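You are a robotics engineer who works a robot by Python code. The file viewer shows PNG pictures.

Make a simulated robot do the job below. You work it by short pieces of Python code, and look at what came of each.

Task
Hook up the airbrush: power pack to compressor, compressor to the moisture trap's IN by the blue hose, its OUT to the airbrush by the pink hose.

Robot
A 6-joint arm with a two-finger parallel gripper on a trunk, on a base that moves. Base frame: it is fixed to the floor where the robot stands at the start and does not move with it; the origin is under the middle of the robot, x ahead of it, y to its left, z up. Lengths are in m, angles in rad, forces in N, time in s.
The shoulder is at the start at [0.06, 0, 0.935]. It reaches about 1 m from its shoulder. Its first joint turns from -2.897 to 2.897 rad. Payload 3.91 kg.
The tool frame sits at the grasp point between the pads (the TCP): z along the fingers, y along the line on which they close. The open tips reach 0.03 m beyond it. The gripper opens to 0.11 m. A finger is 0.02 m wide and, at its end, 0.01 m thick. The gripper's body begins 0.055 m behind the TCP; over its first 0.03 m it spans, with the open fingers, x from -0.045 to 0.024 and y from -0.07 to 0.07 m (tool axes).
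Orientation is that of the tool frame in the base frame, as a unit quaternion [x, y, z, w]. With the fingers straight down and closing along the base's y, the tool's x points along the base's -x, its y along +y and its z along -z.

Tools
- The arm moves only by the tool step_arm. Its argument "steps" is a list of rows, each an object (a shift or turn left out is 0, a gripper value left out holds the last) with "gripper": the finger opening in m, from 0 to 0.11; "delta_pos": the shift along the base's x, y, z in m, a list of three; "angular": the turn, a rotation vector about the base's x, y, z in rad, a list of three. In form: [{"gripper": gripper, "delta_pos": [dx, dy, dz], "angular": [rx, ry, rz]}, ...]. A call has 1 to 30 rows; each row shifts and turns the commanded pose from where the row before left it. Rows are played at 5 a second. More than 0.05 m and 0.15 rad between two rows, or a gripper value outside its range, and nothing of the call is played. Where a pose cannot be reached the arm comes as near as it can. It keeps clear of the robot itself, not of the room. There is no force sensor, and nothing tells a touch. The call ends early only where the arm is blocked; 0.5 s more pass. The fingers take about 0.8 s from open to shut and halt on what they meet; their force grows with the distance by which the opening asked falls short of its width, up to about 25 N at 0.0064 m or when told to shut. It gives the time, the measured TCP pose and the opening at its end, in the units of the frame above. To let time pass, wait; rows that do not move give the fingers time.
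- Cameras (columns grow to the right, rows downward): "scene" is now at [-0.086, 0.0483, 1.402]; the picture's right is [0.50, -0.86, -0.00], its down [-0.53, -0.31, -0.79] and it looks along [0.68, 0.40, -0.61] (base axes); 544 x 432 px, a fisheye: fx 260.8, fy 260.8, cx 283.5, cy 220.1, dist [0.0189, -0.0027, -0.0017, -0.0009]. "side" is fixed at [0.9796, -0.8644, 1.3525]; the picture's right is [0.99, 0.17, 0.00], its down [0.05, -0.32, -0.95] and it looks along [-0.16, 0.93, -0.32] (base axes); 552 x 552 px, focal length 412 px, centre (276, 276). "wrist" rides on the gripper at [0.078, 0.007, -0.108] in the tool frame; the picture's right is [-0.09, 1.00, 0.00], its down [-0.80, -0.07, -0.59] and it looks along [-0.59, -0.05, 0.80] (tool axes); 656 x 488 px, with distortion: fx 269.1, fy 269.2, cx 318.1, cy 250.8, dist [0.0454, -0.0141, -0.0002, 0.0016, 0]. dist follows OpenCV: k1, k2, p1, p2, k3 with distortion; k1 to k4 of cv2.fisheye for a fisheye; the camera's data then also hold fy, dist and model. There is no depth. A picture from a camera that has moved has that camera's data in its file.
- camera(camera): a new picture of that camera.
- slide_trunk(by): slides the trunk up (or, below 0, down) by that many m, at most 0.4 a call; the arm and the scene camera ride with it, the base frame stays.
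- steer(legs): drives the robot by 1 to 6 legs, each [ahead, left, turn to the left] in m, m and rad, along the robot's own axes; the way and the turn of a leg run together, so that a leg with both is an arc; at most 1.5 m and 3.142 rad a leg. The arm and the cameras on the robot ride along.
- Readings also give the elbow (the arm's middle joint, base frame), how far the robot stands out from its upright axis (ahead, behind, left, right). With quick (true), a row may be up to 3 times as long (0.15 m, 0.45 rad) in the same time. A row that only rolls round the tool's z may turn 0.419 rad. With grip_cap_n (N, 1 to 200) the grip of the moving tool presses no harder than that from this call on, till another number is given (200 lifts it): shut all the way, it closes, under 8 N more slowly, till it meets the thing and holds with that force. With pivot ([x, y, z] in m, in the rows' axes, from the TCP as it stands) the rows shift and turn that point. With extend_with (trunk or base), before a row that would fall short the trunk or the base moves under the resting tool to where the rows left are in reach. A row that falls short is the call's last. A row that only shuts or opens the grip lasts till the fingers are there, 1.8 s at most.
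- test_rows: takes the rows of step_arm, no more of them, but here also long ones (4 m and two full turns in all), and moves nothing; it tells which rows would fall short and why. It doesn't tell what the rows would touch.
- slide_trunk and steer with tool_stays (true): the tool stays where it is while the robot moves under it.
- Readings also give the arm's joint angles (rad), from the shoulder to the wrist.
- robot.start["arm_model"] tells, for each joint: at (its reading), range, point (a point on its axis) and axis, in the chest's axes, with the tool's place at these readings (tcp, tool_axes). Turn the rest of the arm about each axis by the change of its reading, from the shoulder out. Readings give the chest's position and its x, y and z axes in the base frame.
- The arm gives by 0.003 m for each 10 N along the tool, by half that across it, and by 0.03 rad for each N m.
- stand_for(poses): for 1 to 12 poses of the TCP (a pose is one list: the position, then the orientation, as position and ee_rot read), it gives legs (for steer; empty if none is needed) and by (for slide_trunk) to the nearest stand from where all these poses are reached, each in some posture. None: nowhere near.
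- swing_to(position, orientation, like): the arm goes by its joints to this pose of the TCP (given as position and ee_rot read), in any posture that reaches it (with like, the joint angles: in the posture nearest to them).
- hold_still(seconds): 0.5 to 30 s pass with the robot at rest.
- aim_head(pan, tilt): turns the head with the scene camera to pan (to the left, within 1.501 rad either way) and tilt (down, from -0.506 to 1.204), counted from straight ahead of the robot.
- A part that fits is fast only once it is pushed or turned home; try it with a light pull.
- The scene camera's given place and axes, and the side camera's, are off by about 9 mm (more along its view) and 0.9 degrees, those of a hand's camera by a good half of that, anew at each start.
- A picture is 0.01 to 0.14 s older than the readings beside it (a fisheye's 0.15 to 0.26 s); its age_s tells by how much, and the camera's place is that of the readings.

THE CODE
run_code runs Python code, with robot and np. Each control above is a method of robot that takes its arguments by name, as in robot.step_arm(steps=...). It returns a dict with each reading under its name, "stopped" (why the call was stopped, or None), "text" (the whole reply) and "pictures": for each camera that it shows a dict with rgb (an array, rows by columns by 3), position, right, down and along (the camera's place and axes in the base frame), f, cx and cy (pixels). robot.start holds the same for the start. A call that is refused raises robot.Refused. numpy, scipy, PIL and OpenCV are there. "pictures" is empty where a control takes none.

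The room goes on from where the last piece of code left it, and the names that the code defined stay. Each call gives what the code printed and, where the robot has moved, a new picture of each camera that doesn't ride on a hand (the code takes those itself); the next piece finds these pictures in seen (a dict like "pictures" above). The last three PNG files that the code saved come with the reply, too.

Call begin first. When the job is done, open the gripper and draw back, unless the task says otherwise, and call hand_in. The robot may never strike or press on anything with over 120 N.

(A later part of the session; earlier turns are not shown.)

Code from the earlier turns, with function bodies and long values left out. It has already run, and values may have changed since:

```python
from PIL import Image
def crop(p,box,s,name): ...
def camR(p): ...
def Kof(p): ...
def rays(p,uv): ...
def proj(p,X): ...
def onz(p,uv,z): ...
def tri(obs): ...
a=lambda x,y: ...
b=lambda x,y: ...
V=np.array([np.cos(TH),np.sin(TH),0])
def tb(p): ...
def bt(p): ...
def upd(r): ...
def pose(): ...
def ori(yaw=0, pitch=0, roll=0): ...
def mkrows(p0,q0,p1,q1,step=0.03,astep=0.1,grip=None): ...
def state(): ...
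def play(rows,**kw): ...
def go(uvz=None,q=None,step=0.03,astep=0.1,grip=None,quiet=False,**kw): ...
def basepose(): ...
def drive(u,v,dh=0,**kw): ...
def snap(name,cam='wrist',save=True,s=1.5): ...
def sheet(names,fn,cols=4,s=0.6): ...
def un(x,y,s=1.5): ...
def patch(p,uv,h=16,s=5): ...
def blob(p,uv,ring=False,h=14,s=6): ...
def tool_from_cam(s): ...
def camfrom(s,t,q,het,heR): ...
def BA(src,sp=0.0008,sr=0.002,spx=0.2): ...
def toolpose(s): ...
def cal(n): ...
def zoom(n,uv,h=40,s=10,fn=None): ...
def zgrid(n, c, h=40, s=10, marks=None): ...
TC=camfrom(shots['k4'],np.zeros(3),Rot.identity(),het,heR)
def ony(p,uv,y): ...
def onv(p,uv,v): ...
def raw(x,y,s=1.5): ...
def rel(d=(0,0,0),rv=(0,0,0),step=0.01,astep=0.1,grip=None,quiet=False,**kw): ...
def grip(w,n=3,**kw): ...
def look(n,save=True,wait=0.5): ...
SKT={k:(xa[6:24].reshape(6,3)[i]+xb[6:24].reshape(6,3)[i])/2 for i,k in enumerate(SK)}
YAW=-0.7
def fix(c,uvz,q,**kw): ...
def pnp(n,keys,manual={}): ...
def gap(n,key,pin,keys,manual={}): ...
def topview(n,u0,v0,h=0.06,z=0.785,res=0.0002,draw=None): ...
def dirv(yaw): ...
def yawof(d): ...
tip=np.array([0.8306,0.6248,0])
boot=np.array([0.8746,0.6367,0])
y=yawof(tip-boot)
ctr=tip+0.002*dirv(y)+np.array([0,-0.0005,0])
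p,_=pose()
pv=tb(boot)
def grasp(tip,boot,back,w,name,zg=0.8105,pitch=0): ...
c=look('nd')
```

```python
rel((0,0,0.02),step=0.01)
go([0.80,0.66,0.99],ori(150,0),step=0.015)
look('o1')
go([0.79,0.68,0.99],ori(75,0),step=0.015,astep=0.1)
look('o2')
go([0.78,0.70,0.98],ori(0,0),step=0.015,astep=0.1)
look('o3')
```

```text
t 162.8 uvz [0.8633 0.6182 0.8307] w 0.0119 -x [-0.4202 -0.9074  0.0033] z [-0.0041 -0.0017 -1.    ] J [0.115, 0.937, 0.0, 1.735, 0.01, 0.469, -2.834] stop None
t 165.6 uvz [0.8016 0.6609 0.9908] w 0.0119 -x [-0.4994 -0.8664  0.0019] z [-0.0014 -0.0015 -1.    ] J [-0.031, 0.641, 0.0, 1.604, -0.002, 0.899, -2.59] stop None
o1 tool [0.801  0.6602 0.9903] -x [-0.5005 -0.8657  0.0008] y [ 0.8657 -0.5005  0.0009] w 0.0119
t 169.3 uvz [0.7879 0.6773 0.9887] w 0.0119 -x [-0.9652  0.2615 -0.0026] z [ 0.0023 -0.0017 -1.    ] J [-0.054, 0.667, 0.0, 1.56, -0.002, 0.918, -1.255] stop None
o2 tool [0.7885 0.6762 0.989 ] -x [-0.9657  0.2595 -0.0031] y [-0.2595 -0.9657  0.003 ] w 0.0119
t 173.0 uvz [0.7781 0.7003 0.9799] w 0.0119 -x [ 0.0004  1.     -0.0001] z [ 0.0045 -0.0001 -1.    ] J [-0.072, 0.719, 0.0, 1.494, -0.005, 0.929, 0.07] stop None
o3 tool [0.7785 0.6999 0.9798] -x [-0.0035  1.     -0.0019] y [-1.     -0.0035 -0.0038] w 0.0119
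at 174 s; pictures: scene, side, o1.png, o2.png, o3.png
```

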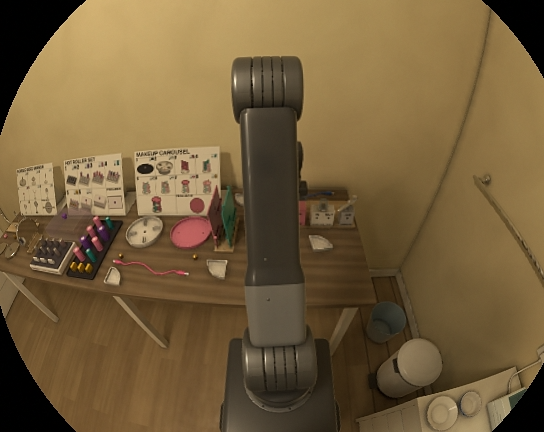

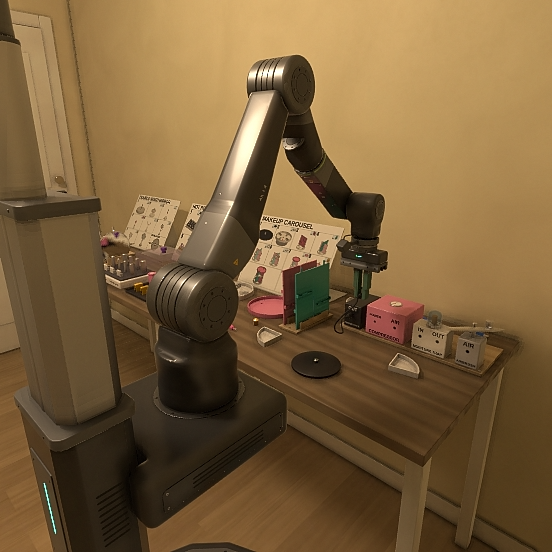

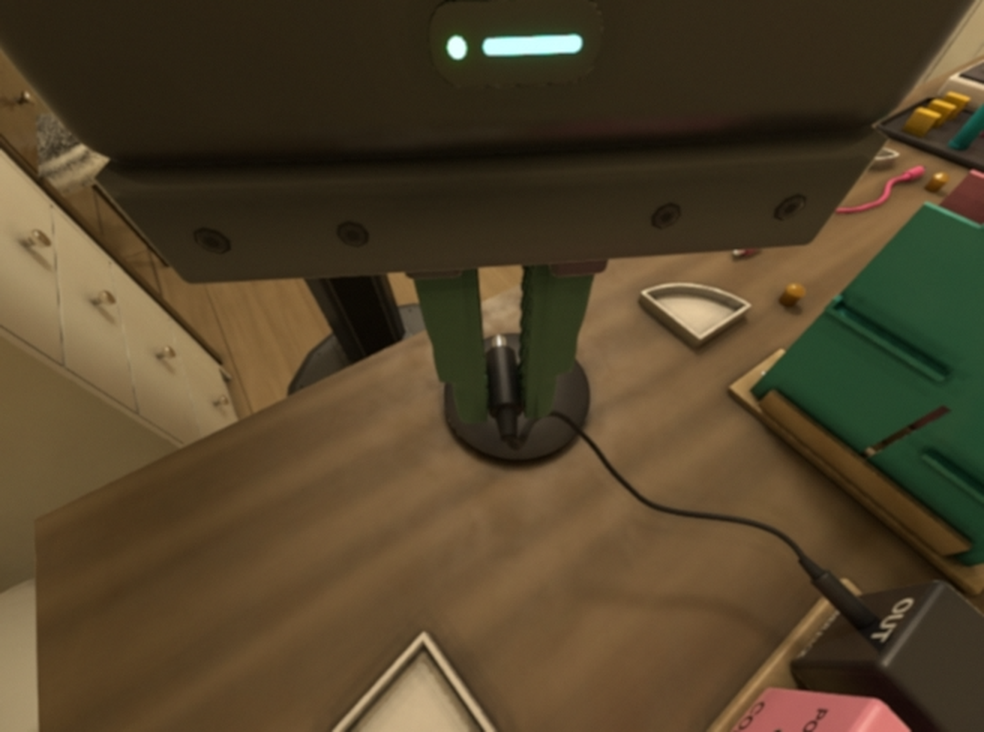

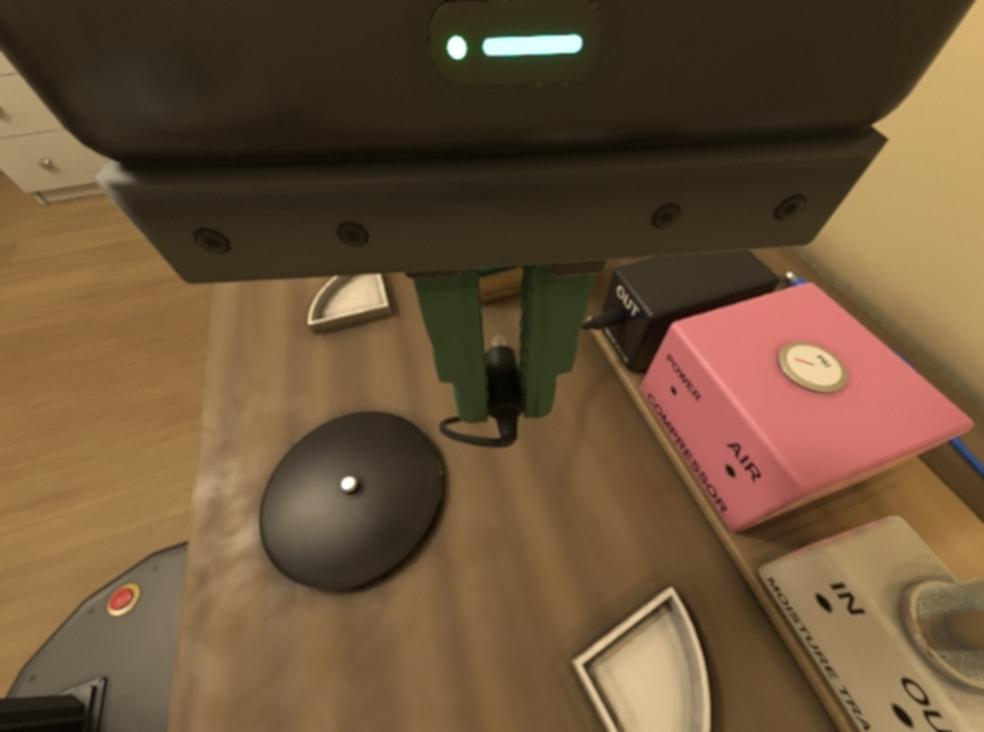

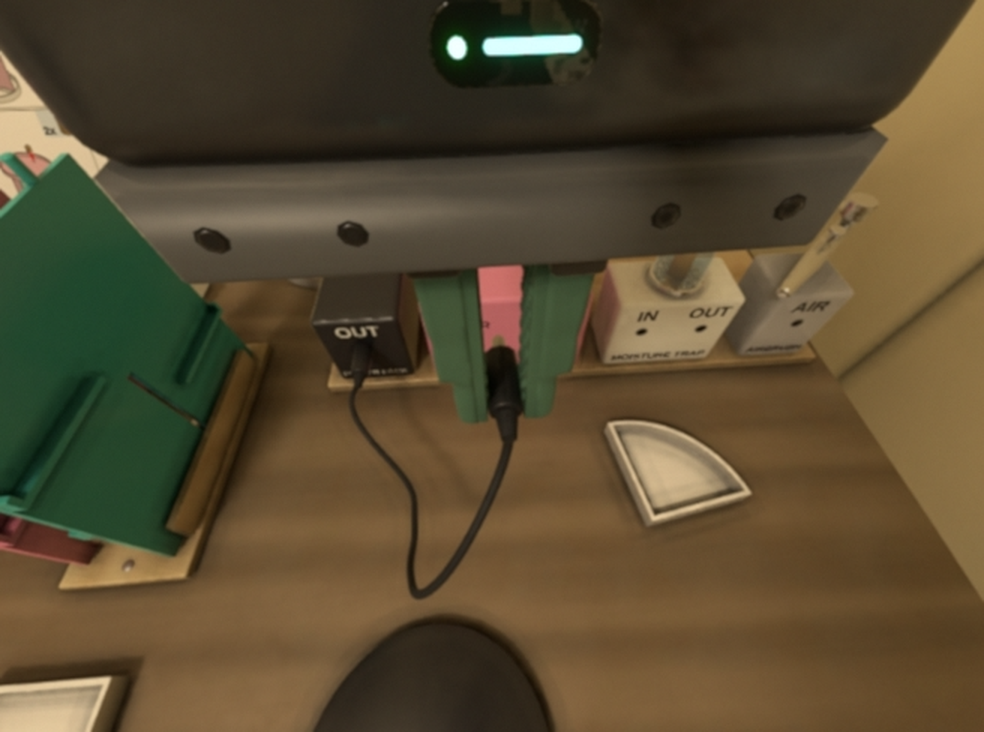

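```python
PIN=np.array([-0.0254,-0.0005,0.0232])
def pre(key,pin,q,dist): return bt(SKT[key]-q.apply(pin))-np.array([0,dist,0])
q=ori(YAW,0)
go(pre('pw',PIN,q,0.03)+[0,0,0.01],q,step=0.015)
c=look('p0',save=False)
fix(c,pre('pw',PIN,q,0.012),q,step=0.005)
c=look('p1'); d=gap('p1','pw',PIN,['pw','air','in','out'])
Image.fromarray(np.hstack([zgrid('p1',(322,250),45,8,proj(c,[SKT['pw'],c['t']+c['Q'].apply(PIN)])),zgrid('nd',(322,250),45,8)])).save('a.png')
```

```text
t 175.7 uvz [0.7613 0.7627 0.8675] w 0.0119 -x [0.0147 0.9999 0.0026] z [ 0.0037  0.0025 -1.    ] J [-0.098, 1.009, 0.0, 1.318, -0.007, 0.81, 0.112] stop None
p0 tool [0.7619 0.7638 0.8672] -x [0.0151 0.9999 0.0038] y [-0.9999  0.0151 -0.0036] w 0.0119
fix [-0.0036  0.0186 -0.0079] [-0.214   0.2094  0.1632]
t 177.7 uvz [0.7561 0.7833 0.8611] w 0.0119 -x [0.0147 0.9999 0.0036] z [-0.0025  0.0037 -1.    ] J [-0.099, 1.049, 0.0, 1.244, 0.005, 0.845, 0.105] stop None
p1 tool [0.7565 0.7827 0.8609] -x [0.0153 0.9999 0.0019] y [-0.9999  0.0153  0.0039] w 0.0119
 pnp {'pw': array([320.5, 275.6]), 'air': array([223.5, 282.9]), 'in': array([110. , 291.5]), 'out': array([ 39.2, 296.9])} shift [-0.0007  0.0001  0.    ] cost 0.42
 socket - pin tip (u,v,z) mm [ 2.4601 11.4721 -1.7272]
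at 178 s; pictures: scene, side, p1.png, a.png
```

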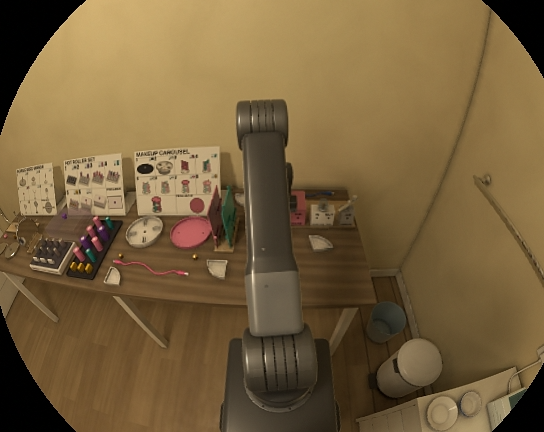

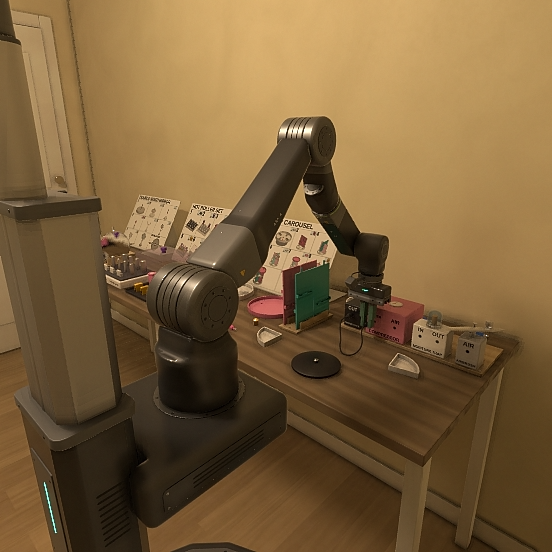

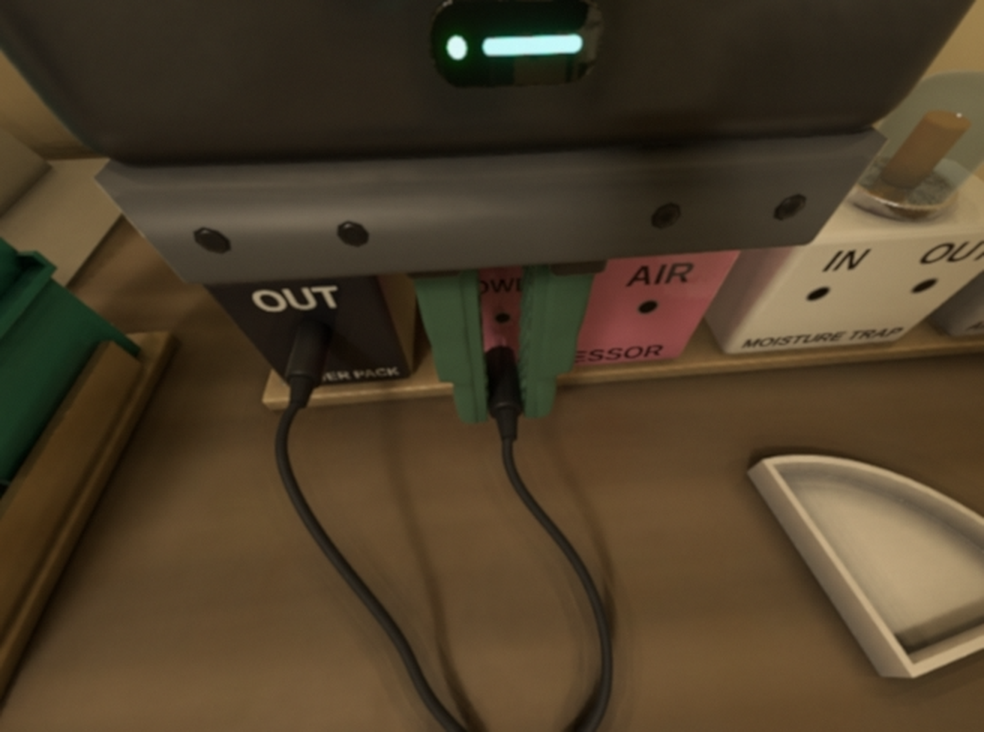

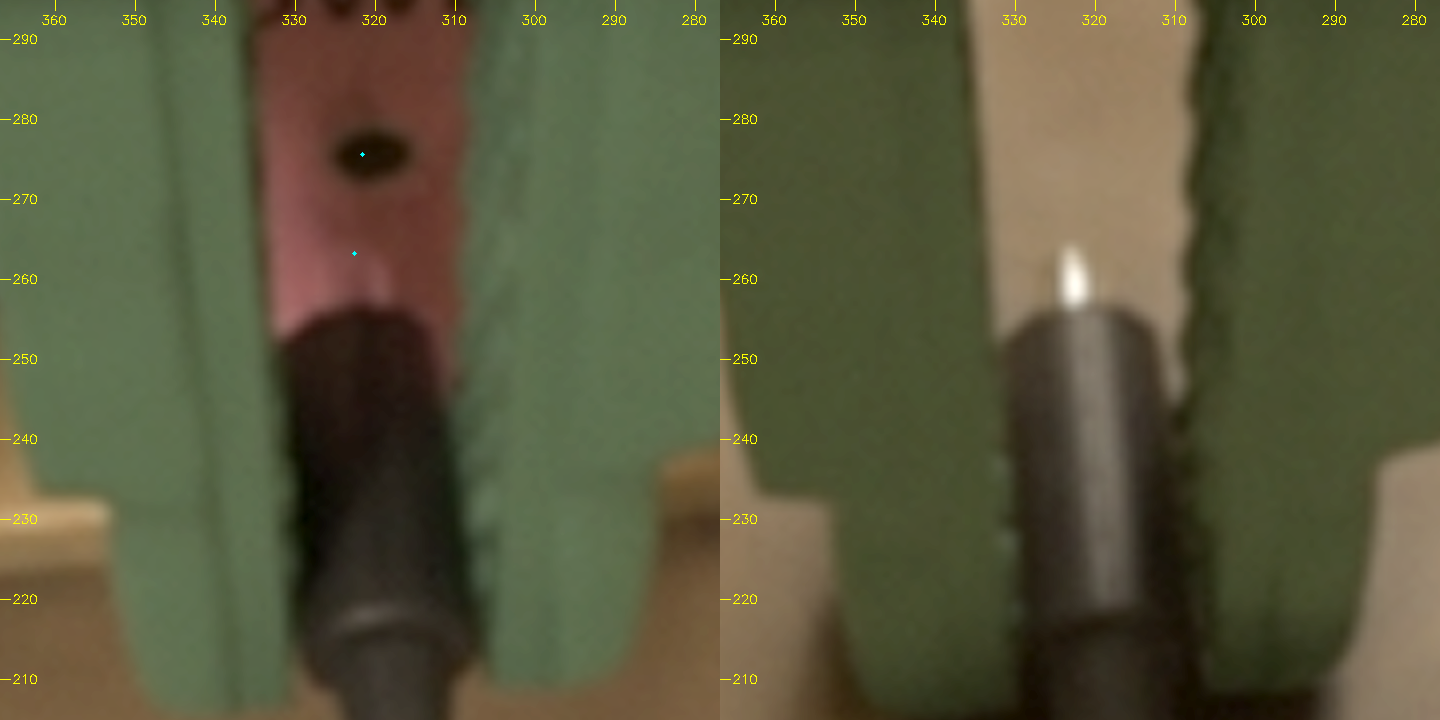

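```python
cnt=[0]
def meas(key,pin,keys):
    cnt[0]+=1; n='z%d'%cnt[0]; c=look(n,save=False); return gap(n,key,pin,keys),n
def align(key,pin,keys,d,dist=0.004,tol=0.0007,it=5):
    for i in range(it):
        if i and abs(d[0])<tol and abs(d[2])<tol*1.2: break
        rel((0.7*d[0],0.8*(d[1]-dist),0.7*d[2]),step=0.003,quiet=True)
        d,n=meas(key,pin,keys)
    return d,n
ks=['air','in','out']
d,n0=align('pw',PIN,ks,d)
rel((0.5*d[0],d[1]+0.004,0.5*d[2]),step=0.002,quiet=True); d,n1=meas('pw',PIN,ks)
Image.fromarray(np.hstack([zgrid(n,(322,240),45,8) for n in [n0,n1]])).save('a.png')
```

```text
z1 tool [0.7586 0.7907 0.8603] -x [0.0151 0.9999 0.0028] y [-0.9999  0.0151  0.0038] w 0.0119
 pnp {'air': array([224. , 275.1]), 'in': array([107.4, 284. ]), 'out': array([ 34.6, 289.6])} shift [ 0.0001 -0.0006 -0.0001] cost 0.4
 socket - pin tip (u,v,z) mm [-0.3979  4.2062 -1.0166]
z2 tool [0.757  0.7892 0.8594] -x [0.0158 0.9999 0.001 ] y [-0.9999  0.0158  0.0049] w 0.0119
 pnp {'air': array([221.9, 276.2]), 'in': array([105. , 285.1]), 'out': array([ 32. , 290.7])} shift [0.0003 0.0005 0.0003] cost 0.7
 socket - pin tip (u,v,z) mm [ 0.9784  4.6087 -0.5254]
z3 tool [0.759  0.791  0.8599] -x [0.0158 0.9999 0.0011] y [-0.9999  0.0158  0.004 ] w 0.0119
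 pnp {'air': array([222.6, 276.1]), 'in': array([105. , 285.1]), 'out': array([ 31.5, 290.7])} shift [-0.0007 -0.0004 -0.001 ] cost 1.56
 socket - pin tip (u,v,z) mm [-0.0692  3.7173  0.3516]
z4 tool [0.7583 0.797  0.8587] -x [ 0.015   0.9999 -0.0014] y [-0.9999  0.015   0.0034] w 0.0119
 pnp {'air': array([220.3, 269.6]), 'in': array([100.2, 278.8]), 'out': array([ 25.6, 284.6])} shift [ 0.0004 -0.0007 -0.0001] cost 0.6
 socket - pin tip (u,v,z) mm [-0.4605 -1.8541  0.6947]
at 183 s; pictures: scene, side, a.png
```

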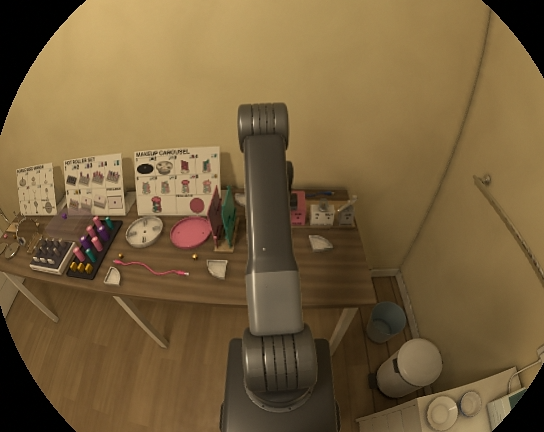

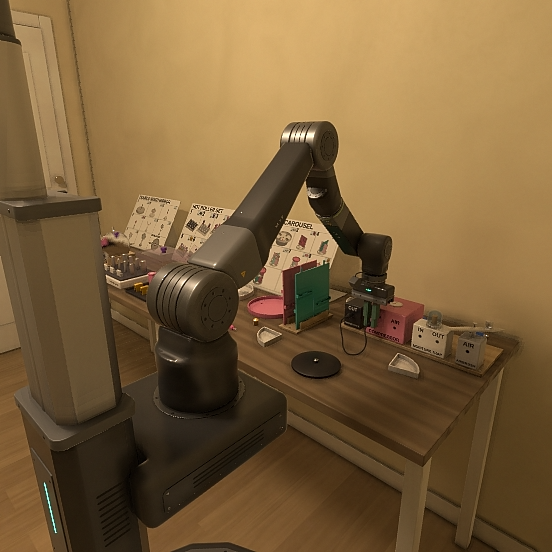

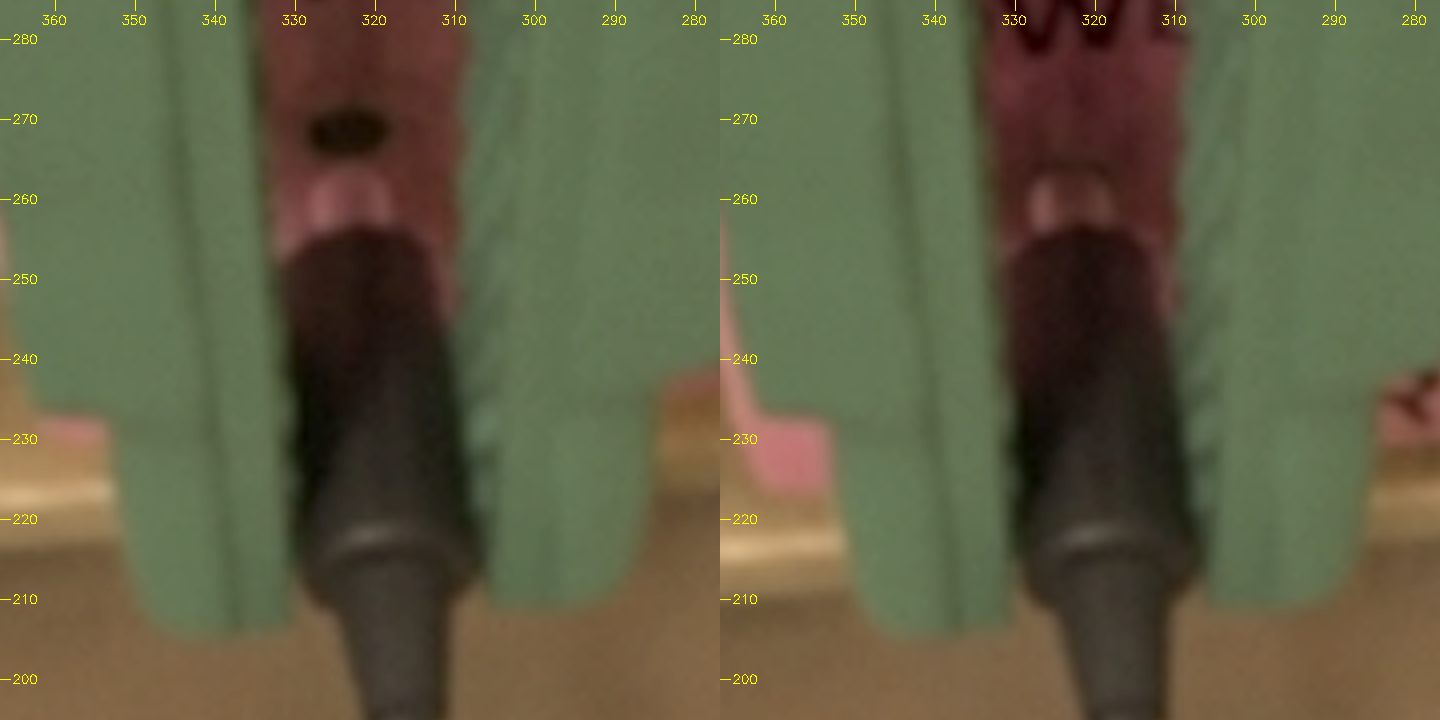

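```python
ns=[]
for s in (0.004,0.004,0.003,0.003):
    rel((0,s,0),step=0.002,quiet=True); d,n=meas('pw',PIN,ks); ns.append(n)
Image.fromarray(np.hstack([zgrid(n,(322,240),40,5) for n in ns])).save('a.png')
```

```text
z5 tool [0.7588 0.7992 0.8582] -x [ 0.0167  0.9998 -0.0067] y [-0.9999  0.0167  0.0016] w 0.0119
 pnp {'air': array([219. , 266.2]), 'in': array([ 98. , 275.6]), 'out': array([ 22.9, 281.4])} shift [-0.     -0.      0.0003] cost 0.12
 socket - pin tip (u,v,z) mm [-0.6018 -4.6927  0.9228]
z6 tool [0.7592 0.8027 0.8591] -x [ 0.0184  0.9998 -0.0096] y [-0.9998  0.0184  0.0004] w 0.0119
 pnp {'air': array([217.1, 261.7]), 'in': array([ 94.9, 271.3]), 'out': array([ 19.2, 277.1])} shift [-0.0006  0.0001 -0.0004] cost 0.45
 socket - pin tip (u,v,z) mm [-0.5167 -8.1884  0.791 ]
z7 tool [0.7593 0.8043 0.8582] -x [ 0.0164  0.9998 -0.0083] y [-0.9999  0.0165  0.0025] w 0.0119
 pnp {'air': array([215.9, 258.8]), 'in': array([ 92.2, 268.4]), 'out': array([ 15.7, 274.4])} shift [-0.0005  0.0006  0.0004] cost 0.66
 socket - pin tip (u,v,z) mm [ -0.6076 -10.3912   0.884 ]
z8 tool [0.7584 0.8044 0.8586] -x [ 0.0166  0.9998 -0.0148] y [-0.9999  0.0166  0.0021] w 0.0119
 pnp {'air': array([215.9, 258.8]), 'in': array([ 92.2, 268.4]), 'out': array([ 15.5, 274.4])} shift [0.0003 0.0006 0.0002] cost 0.53
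 socket - pin tip (u,v,z) mm [ -0.4656 -10.3199   0.8581]
at 188 s; pictures: scene, side, a.png
```

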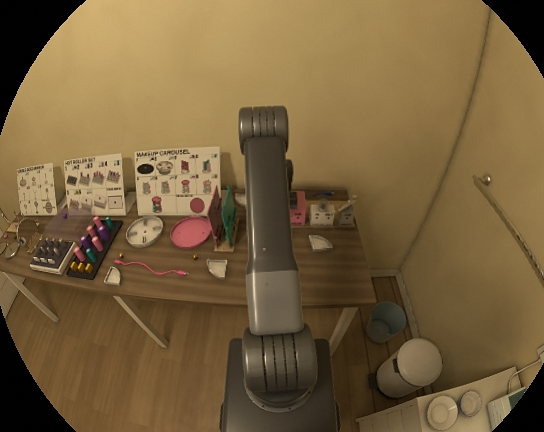

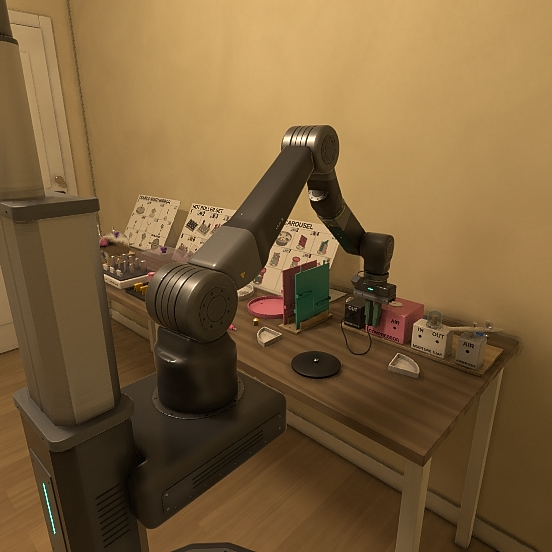

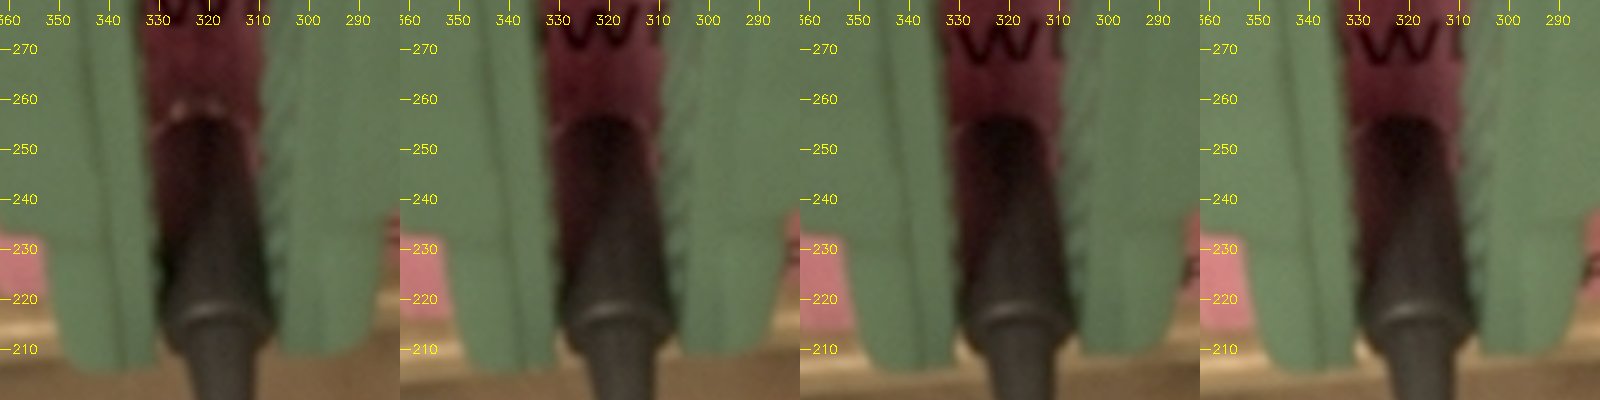

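```python
rel((0,0.002,0),step=0.002,quiet=True); d,n=meas('pw',PIN,ks)
rel((0,-0.0105,0),step=0.002,quiet=True); d,n=meas('pw',PIN,ks)
rel((0,0.007,0),step=0.002,quiet=True); d,n=meas('pw',PIN,ks)
rel((0,-0.004,0),step=0.002)
grip(0.03)
rel((0,-0.01,0.04),step=0.008)
look('p5')
go([0.77,0.80,0.96],ori(0,0))
go([0.77,0.875,0.96],ori(0,-5),step=0.02)
c=look('p6',save=False)
Image.fromarray(zgrid('p6',proj(c,(SKT['pp']+SKT['pw'])/2-0.015*V)[0],80,6,proj(c,[SKT['pp'],SKT['pw']]))).save('a.png')
```

```text
z9 tool [0.7591 0.8046 0.8587] -x [ 0.017   0.9996 -0.0231] y [-0.9999  0.017   0.001 ] w 0.0119
 pnp {'air': array([215.5, 258.6]), 'in': array([ 91.3, 268.3]), 'out': array([ 14.4, 274.3])} shift [-0.0003  0.0011 -0.0003] cost 1.3
 socket - pin tip (u,v,z) mm [ -0.5375 -10.8176   1.446 ]
z10 tool [0.7593 0.8054 0.8581] -x [0.015  0.9999 0.0029] y [-0.9999  0.015   0.0016] w 0.0119
 pnp {'air': array([215.4, 258.8]), 'in': array([ 91.2, 268.4]), 'out': array([ 14.2, 274.4])} shift [-0.0004 -0.0003 -0.0003] cost 0.32
 socket - pin tip (u,v,z) mm [ -0.6559 -10.8294   1.3764]
z11 tool [0.7588 0.8064 0.8584] -x [ 0.0163  0.9998 -0.0149] y [-0.9999  0.0164  0.0021] w 0.0119
 pnp {'air': array([215.4, 258.6]), 'in': array([ 91.2, 268.2]), 'out': array([ 14.3, 274.2])} shift [ 0.     -0.0007 -0.0002] cost 0.52
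 socket - pin tip (u,v,z) mm [ -0.6586 -11.0419   1.4792]
t 192.6 uvz [0.7605 0.8062 0.8584] w 0.0119 -x [ 0.0147  0.9998 -0.0125] z [-0.0023 -0.0124 -0.9999] J [-0.091, 1.094, 0.0, 1.143, 0.003, 0.913, 0.101] stop None
t 193.8 uvz [0.7577 0.8085 0.8601] w 0.0302 -x [ 0.0165  0.9999 -0.0035] z [-0.0019 -0.0035 -1.    ] J [-0.093, 1.094, 0.0, 1.141, 0.003, 0.908, 0.103] stop None
t 195.3 uvz [0.7568 0.7967 0.8998] w 0.0302 -x [ 0.0165  0.9999 -0.0035] z [-0.0019 -0.0035 -1.    ] J [-0.096, 1.007, 0.0, 1.189, 0.003, 0.946, 0.106] stop None
p5 tool [0.7565 0.797  0.8991] -x [ 0.0163  0.9999 -0.0042] y [-0.9999  0.0163  0.0019] w 0.0302
t 196.9 uvz [0.7706 0.801  0.9599] w 0.0302 -x [ 0.0031  1.     -0.0035] z [-0.0019 -0.0035 -1.    ] J [-0.072, 0.923, 0.0, 1.154, 0.003, 1.066, 0.066] stop None
t 198.1 uvz [0.7712 0.8754 0.9611] w 0.0302 -x [-0.0069  0.9966 -0.0821] z [-0.0033 -0.0821 -0.9966] J [-0.065, 1.115, 0.0, 0.749, 0.007, 1.36, 0.051] stop None
p6 tool [0.7702 0.8747 0.9606] -x [-0.0077  0.9967 -0.0811] y [-1.     -0.0074  0.0041] w 0.0302
at 199 s; pictures: scene, side, p5.png, a.png
```

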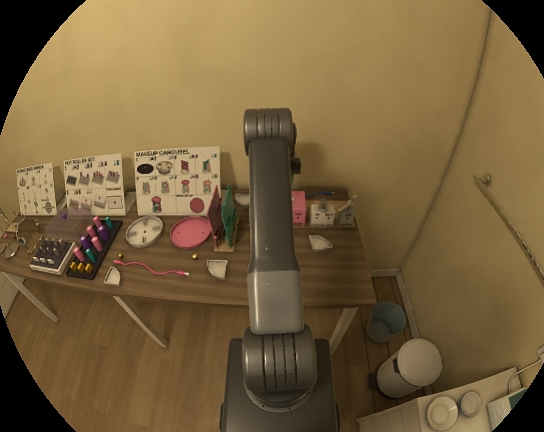

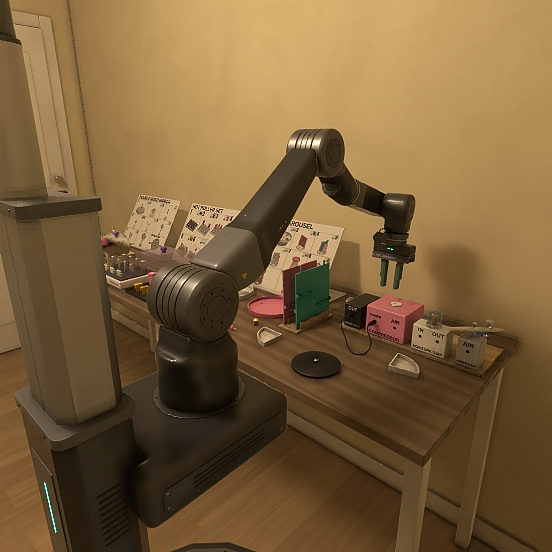

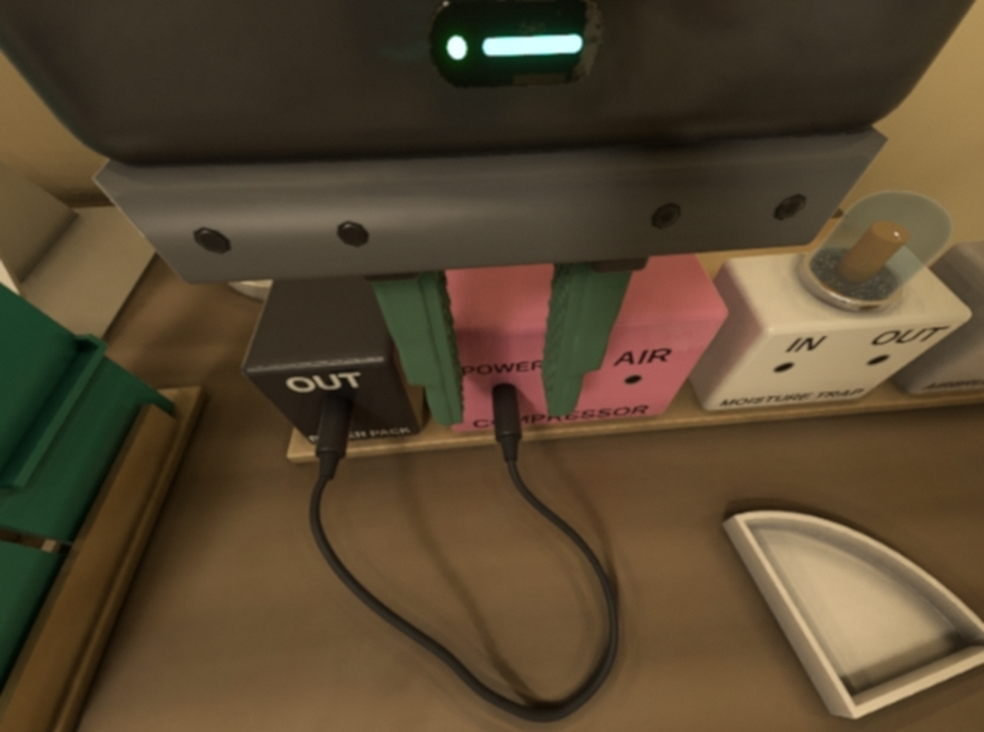

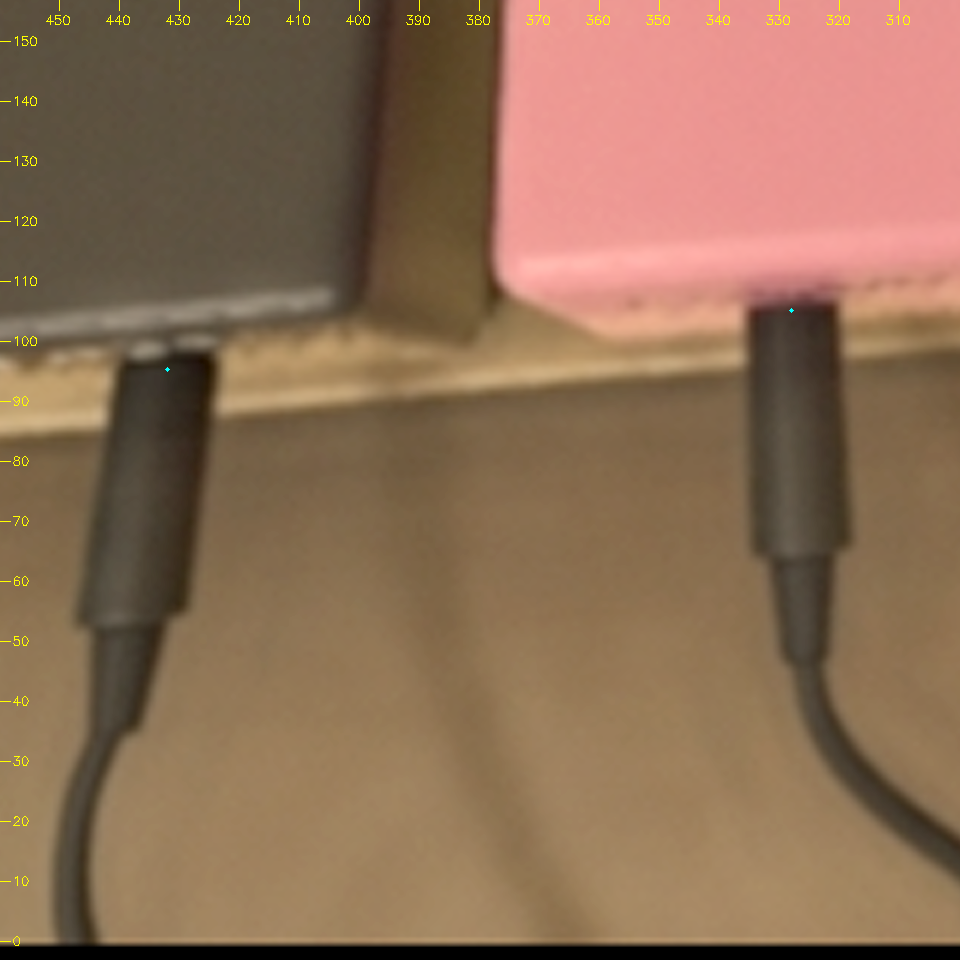

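```python
go([0.78,0.86,1.06],ori(0,10))
look('b1')
go([0.80,0.90,1.05],ori(60,0,0),astep=0.12)
look('b2')
print('platform',[bt(tri([(cal('g5'),un(*a_)),(cal('g4'),un(*b_))])[0]) for a_,b_ in [((680,388),(766,294))]])
```

```text
t 199.9 uvz [0.7782 0.8595 1.0577] w 0.0302 -x [0.0012 0.9866 0.1629] z [ 0.0091  0.1629 -0.9866] J [-0.063, 0.86, 0.0, 0.972, -0.019, 1.14, 0.066] stop None
b1 tool [0.7777 0.8597 1.0588] -x [0.0005 0.9861 0.1661] y [-1.      0.0016 -0.0066] w 0.0302
t 202.7 uvz [0.802  0.8997 1.0501] w 0.0302 -x [-0.8653  0.5012  0.0096] z [-0.01    0.0017 -0.9999] J [-0.016, 1.056, 0.0, 0.606, 0.01, 1.477, -1.037] stop None
b2 tool [0.8018 0.8999 1.0508] -x [-0.8654  0.5009  0.0095] y [-0.5009 -0.8655  0.0034] w 0.0302
platform [array([0.6412, 0.2743, 0.8025])]
at 203 s; pictures: scene, side, b1.png, b2.png
```

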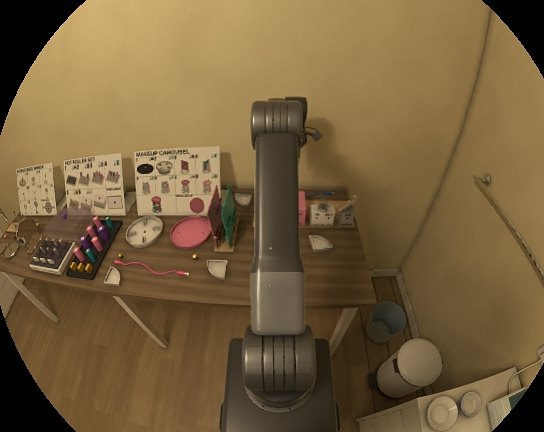

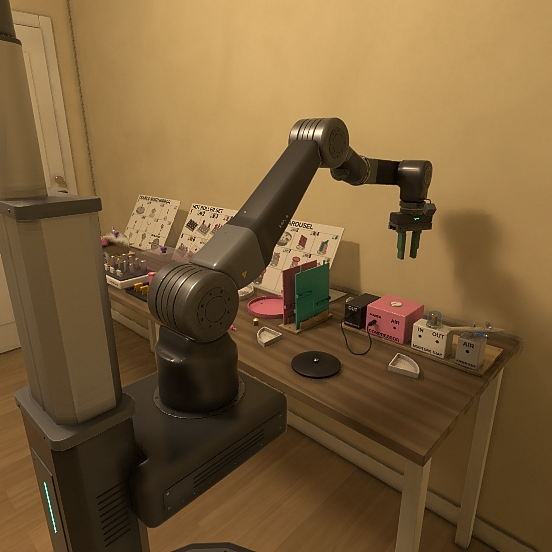

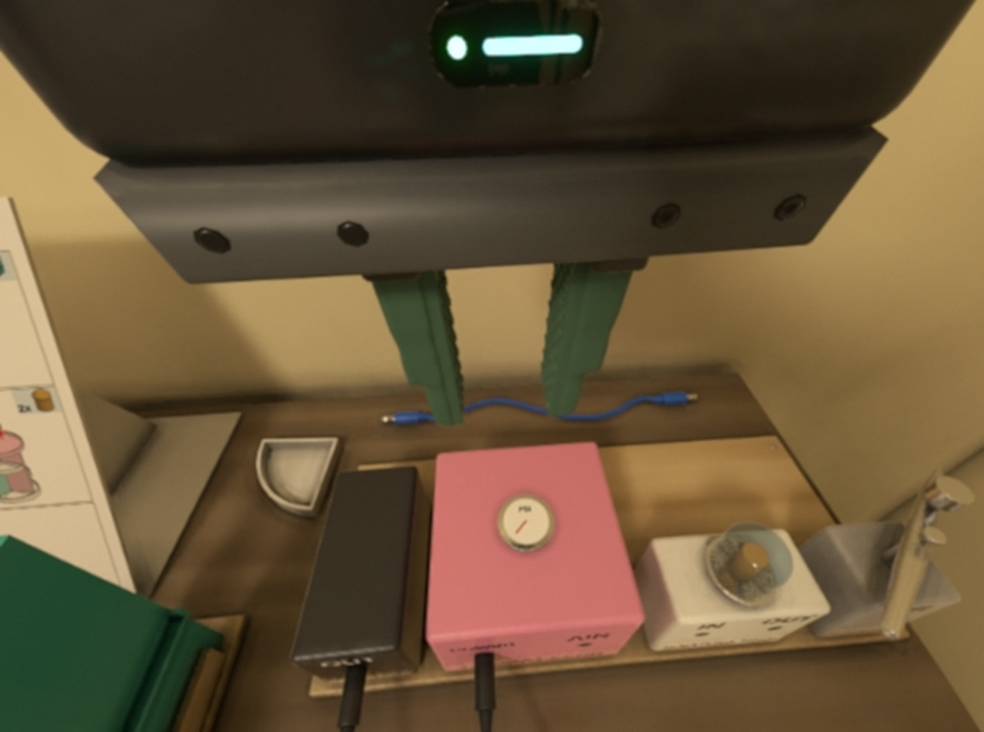

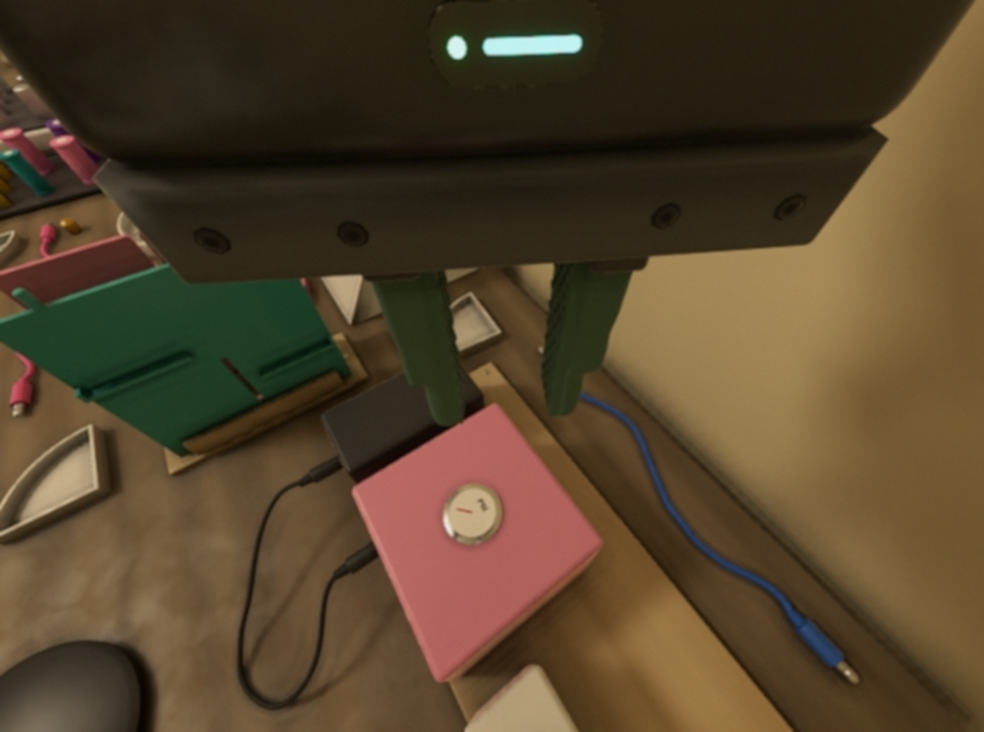

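```python
for nm,l in {'Rtip':[('b1',698,397),('b2',858,683)],'Ltip':[('b1',381,419),('b2',539,349)],'corner':[('b1',738,372),('b2',968,722)]}.items():
    X,e=tri([(cal(n),un(x,y)) for n,x,y in l]); print(nm,bt(X),e)
print('back edge',bt(onz(cal('b2'),[un(968,722),un(800,566),un(640,402),un(515,278)],0.78)))
print('back edge b1',bt(onz(cal('b1'),[un(738,372),un(500,388),un(240,404)],0.78)))
print('plat',bt(onz(cal('g5'),[un(678,352),un(622,258)],0.905)))
Image.fromarray(np.hstack([topview('b1',0.83,1.03,0.22,0.787,0.0005),topview('b2',0.83,1.03,0.22,0.787,0.0005)])).save('a.png')
Image.fromarray(zgrid('b2',un(880,660),80,6)).save('b.png')
```

```text
Rtip [1.0177 1.0489 0.7829] [array([0.5, 0.3]), array([-0.2, -1. ])]
Ltip [0.6542 1.0517 0.7837] [array([-0.3, -0.4]), array([-0.1,  0.5])]
corner [1.0644 1.0719 0.8016] [array([3.5, 2.4]), array([-1.1, -8.5])]
back edge [[1.0727 1.0913 0.78  ]
 [0.9538 1.0872 0.78  ]
 [0.7715 1.096  0.78  ]
 [0.5382 1.1017 0.78  ]]
back edge b1 [[1.0858 1.0844 0.78  ]
 [0.79   1.0877 0.78  ]
 [0.4878 1.095  0.78  ]]
plat [[0.6269 0.315  0.905 ]
 [0.7853 0.3349 0.905 ]]
at 203 s; pictures: a.png, b.png
```

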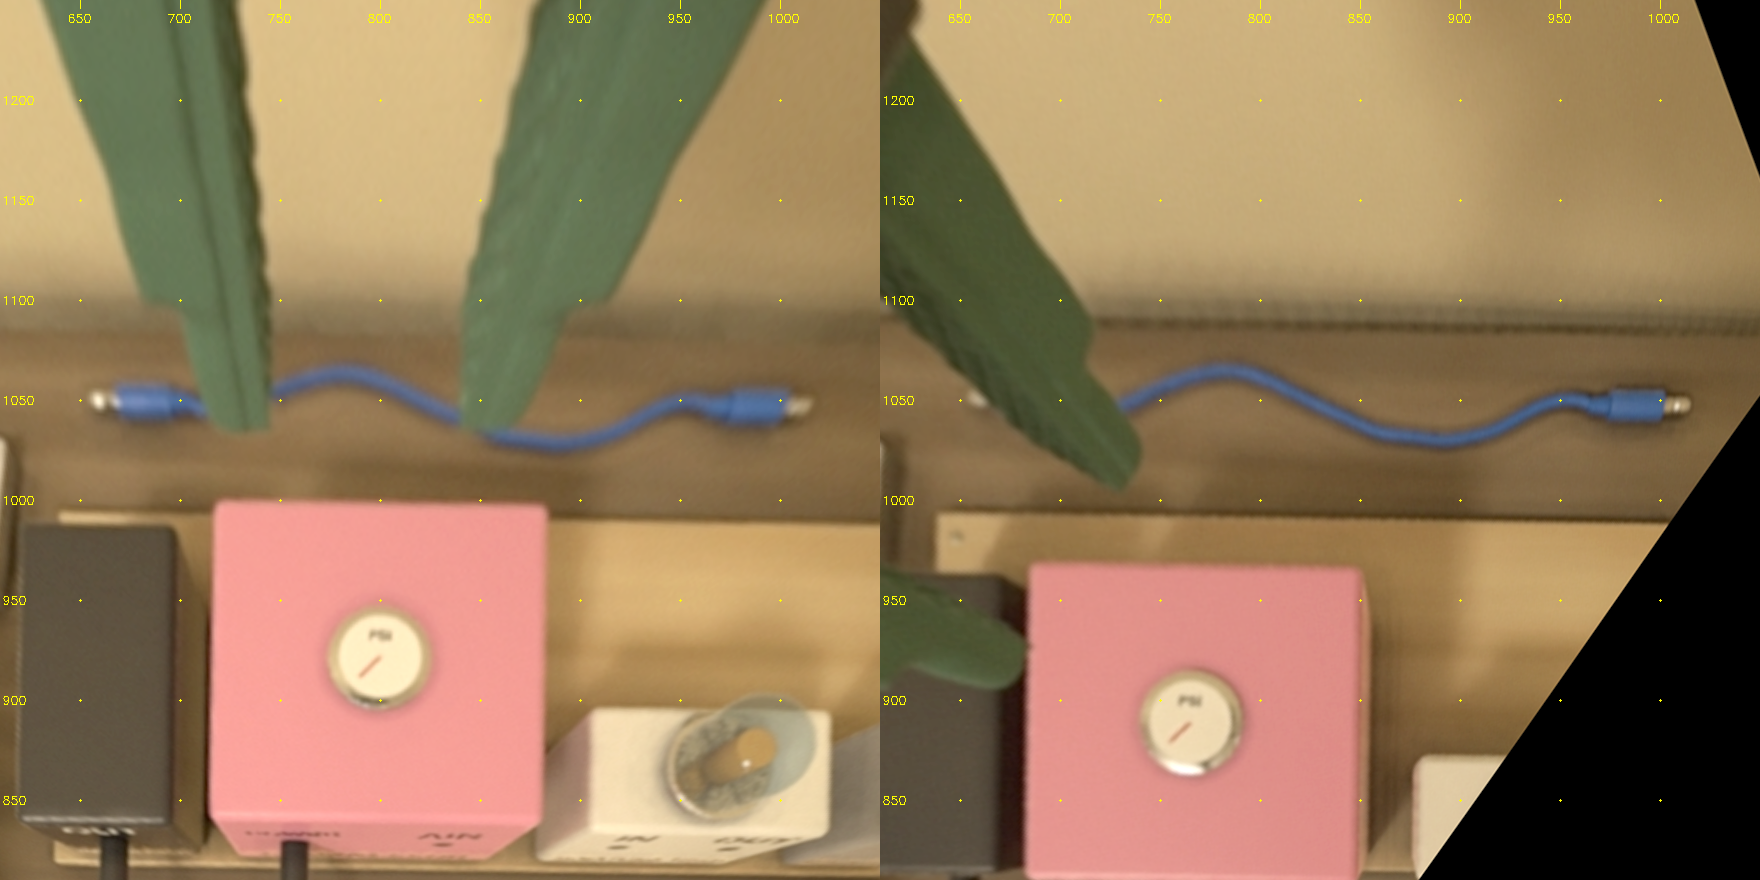

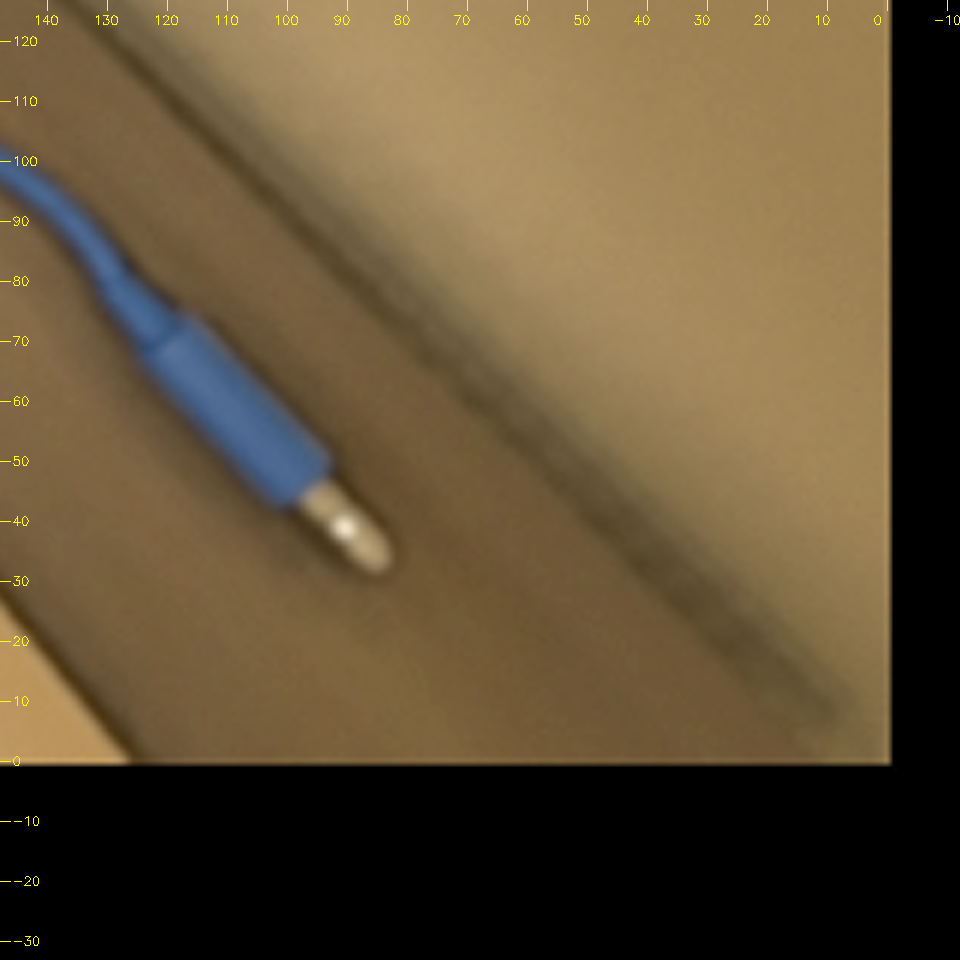

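```python
L=[('s3',un(812,557)),('s3',un(980,315)),('j3',un(838,304)),('j3',un(980,160)),('g6',un(858,558)),('g6',un(980,527)),('o3',un(845,376)),('o3',un(980,262)),('w1',raw(228,318)),('w1',raw(5,485)),('w2',raw(215,342)),('w2',raw(5,467)),('s2',un(930,465)),('s2',un(982,405)),('b1',un(980,452))]
A=[];B=[]
for n,uv in L:
    c=cal(n); d=bt(rays(c,uv)[0])[:2]; d/=np.linalg.norm(d); nn=np.array([-d[1],d[0]]); A.append(nn); B.append(nn@bt(c['position'])[:2])
A=np.array(A);B=np.array(B); x=np.linalg.lstsq(A,B,rcond=None)[0]; print('corner',x,(A@x-B)*1000)
# gripper outline
print('bar lower edge',onz(TC,[un(190,283),un(808,243)],-0.055))
def onx(p,uv,x):
    d=rays(p,uv); t=(x-p['position'][0])/d[:,0]; return p['position']+d*t[:,None]
print('bar',onx(TC,[un(190,283),un(808,243),un(95,180),un(888,140),un(105,160),un(875,125)],0.024))
crop(seen['side'],(370,150,470,270),8,'a.png')
```

```text
corner [1.6325 1.0942] [ 1.4086  3.1874 -5.1267 -1.1489 -1.3227  3.3072  4.2755 -1.604  -1.8824 -2.7278 -3.3372 -0.2909 -0.2245  3.8689  1.6038]
bar lower edge [[ 0.0209  0.0567 -0.055 ]
 [ 0.0207 -0.0577 -0.055 ]]
bar [[ 0.024   0.054  -0.0577]
 [ 0.024  -0.0541 -0.0579]
 [ 0.024   0.0546 -0.0759]
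 [ 0.024  -0.0546 -0.076 ]
 [ 0.024   0.0515 -0.0785]
 [ 0.024  -0.0509 -0.0783]]
at 203 s; pictures: a.png
```

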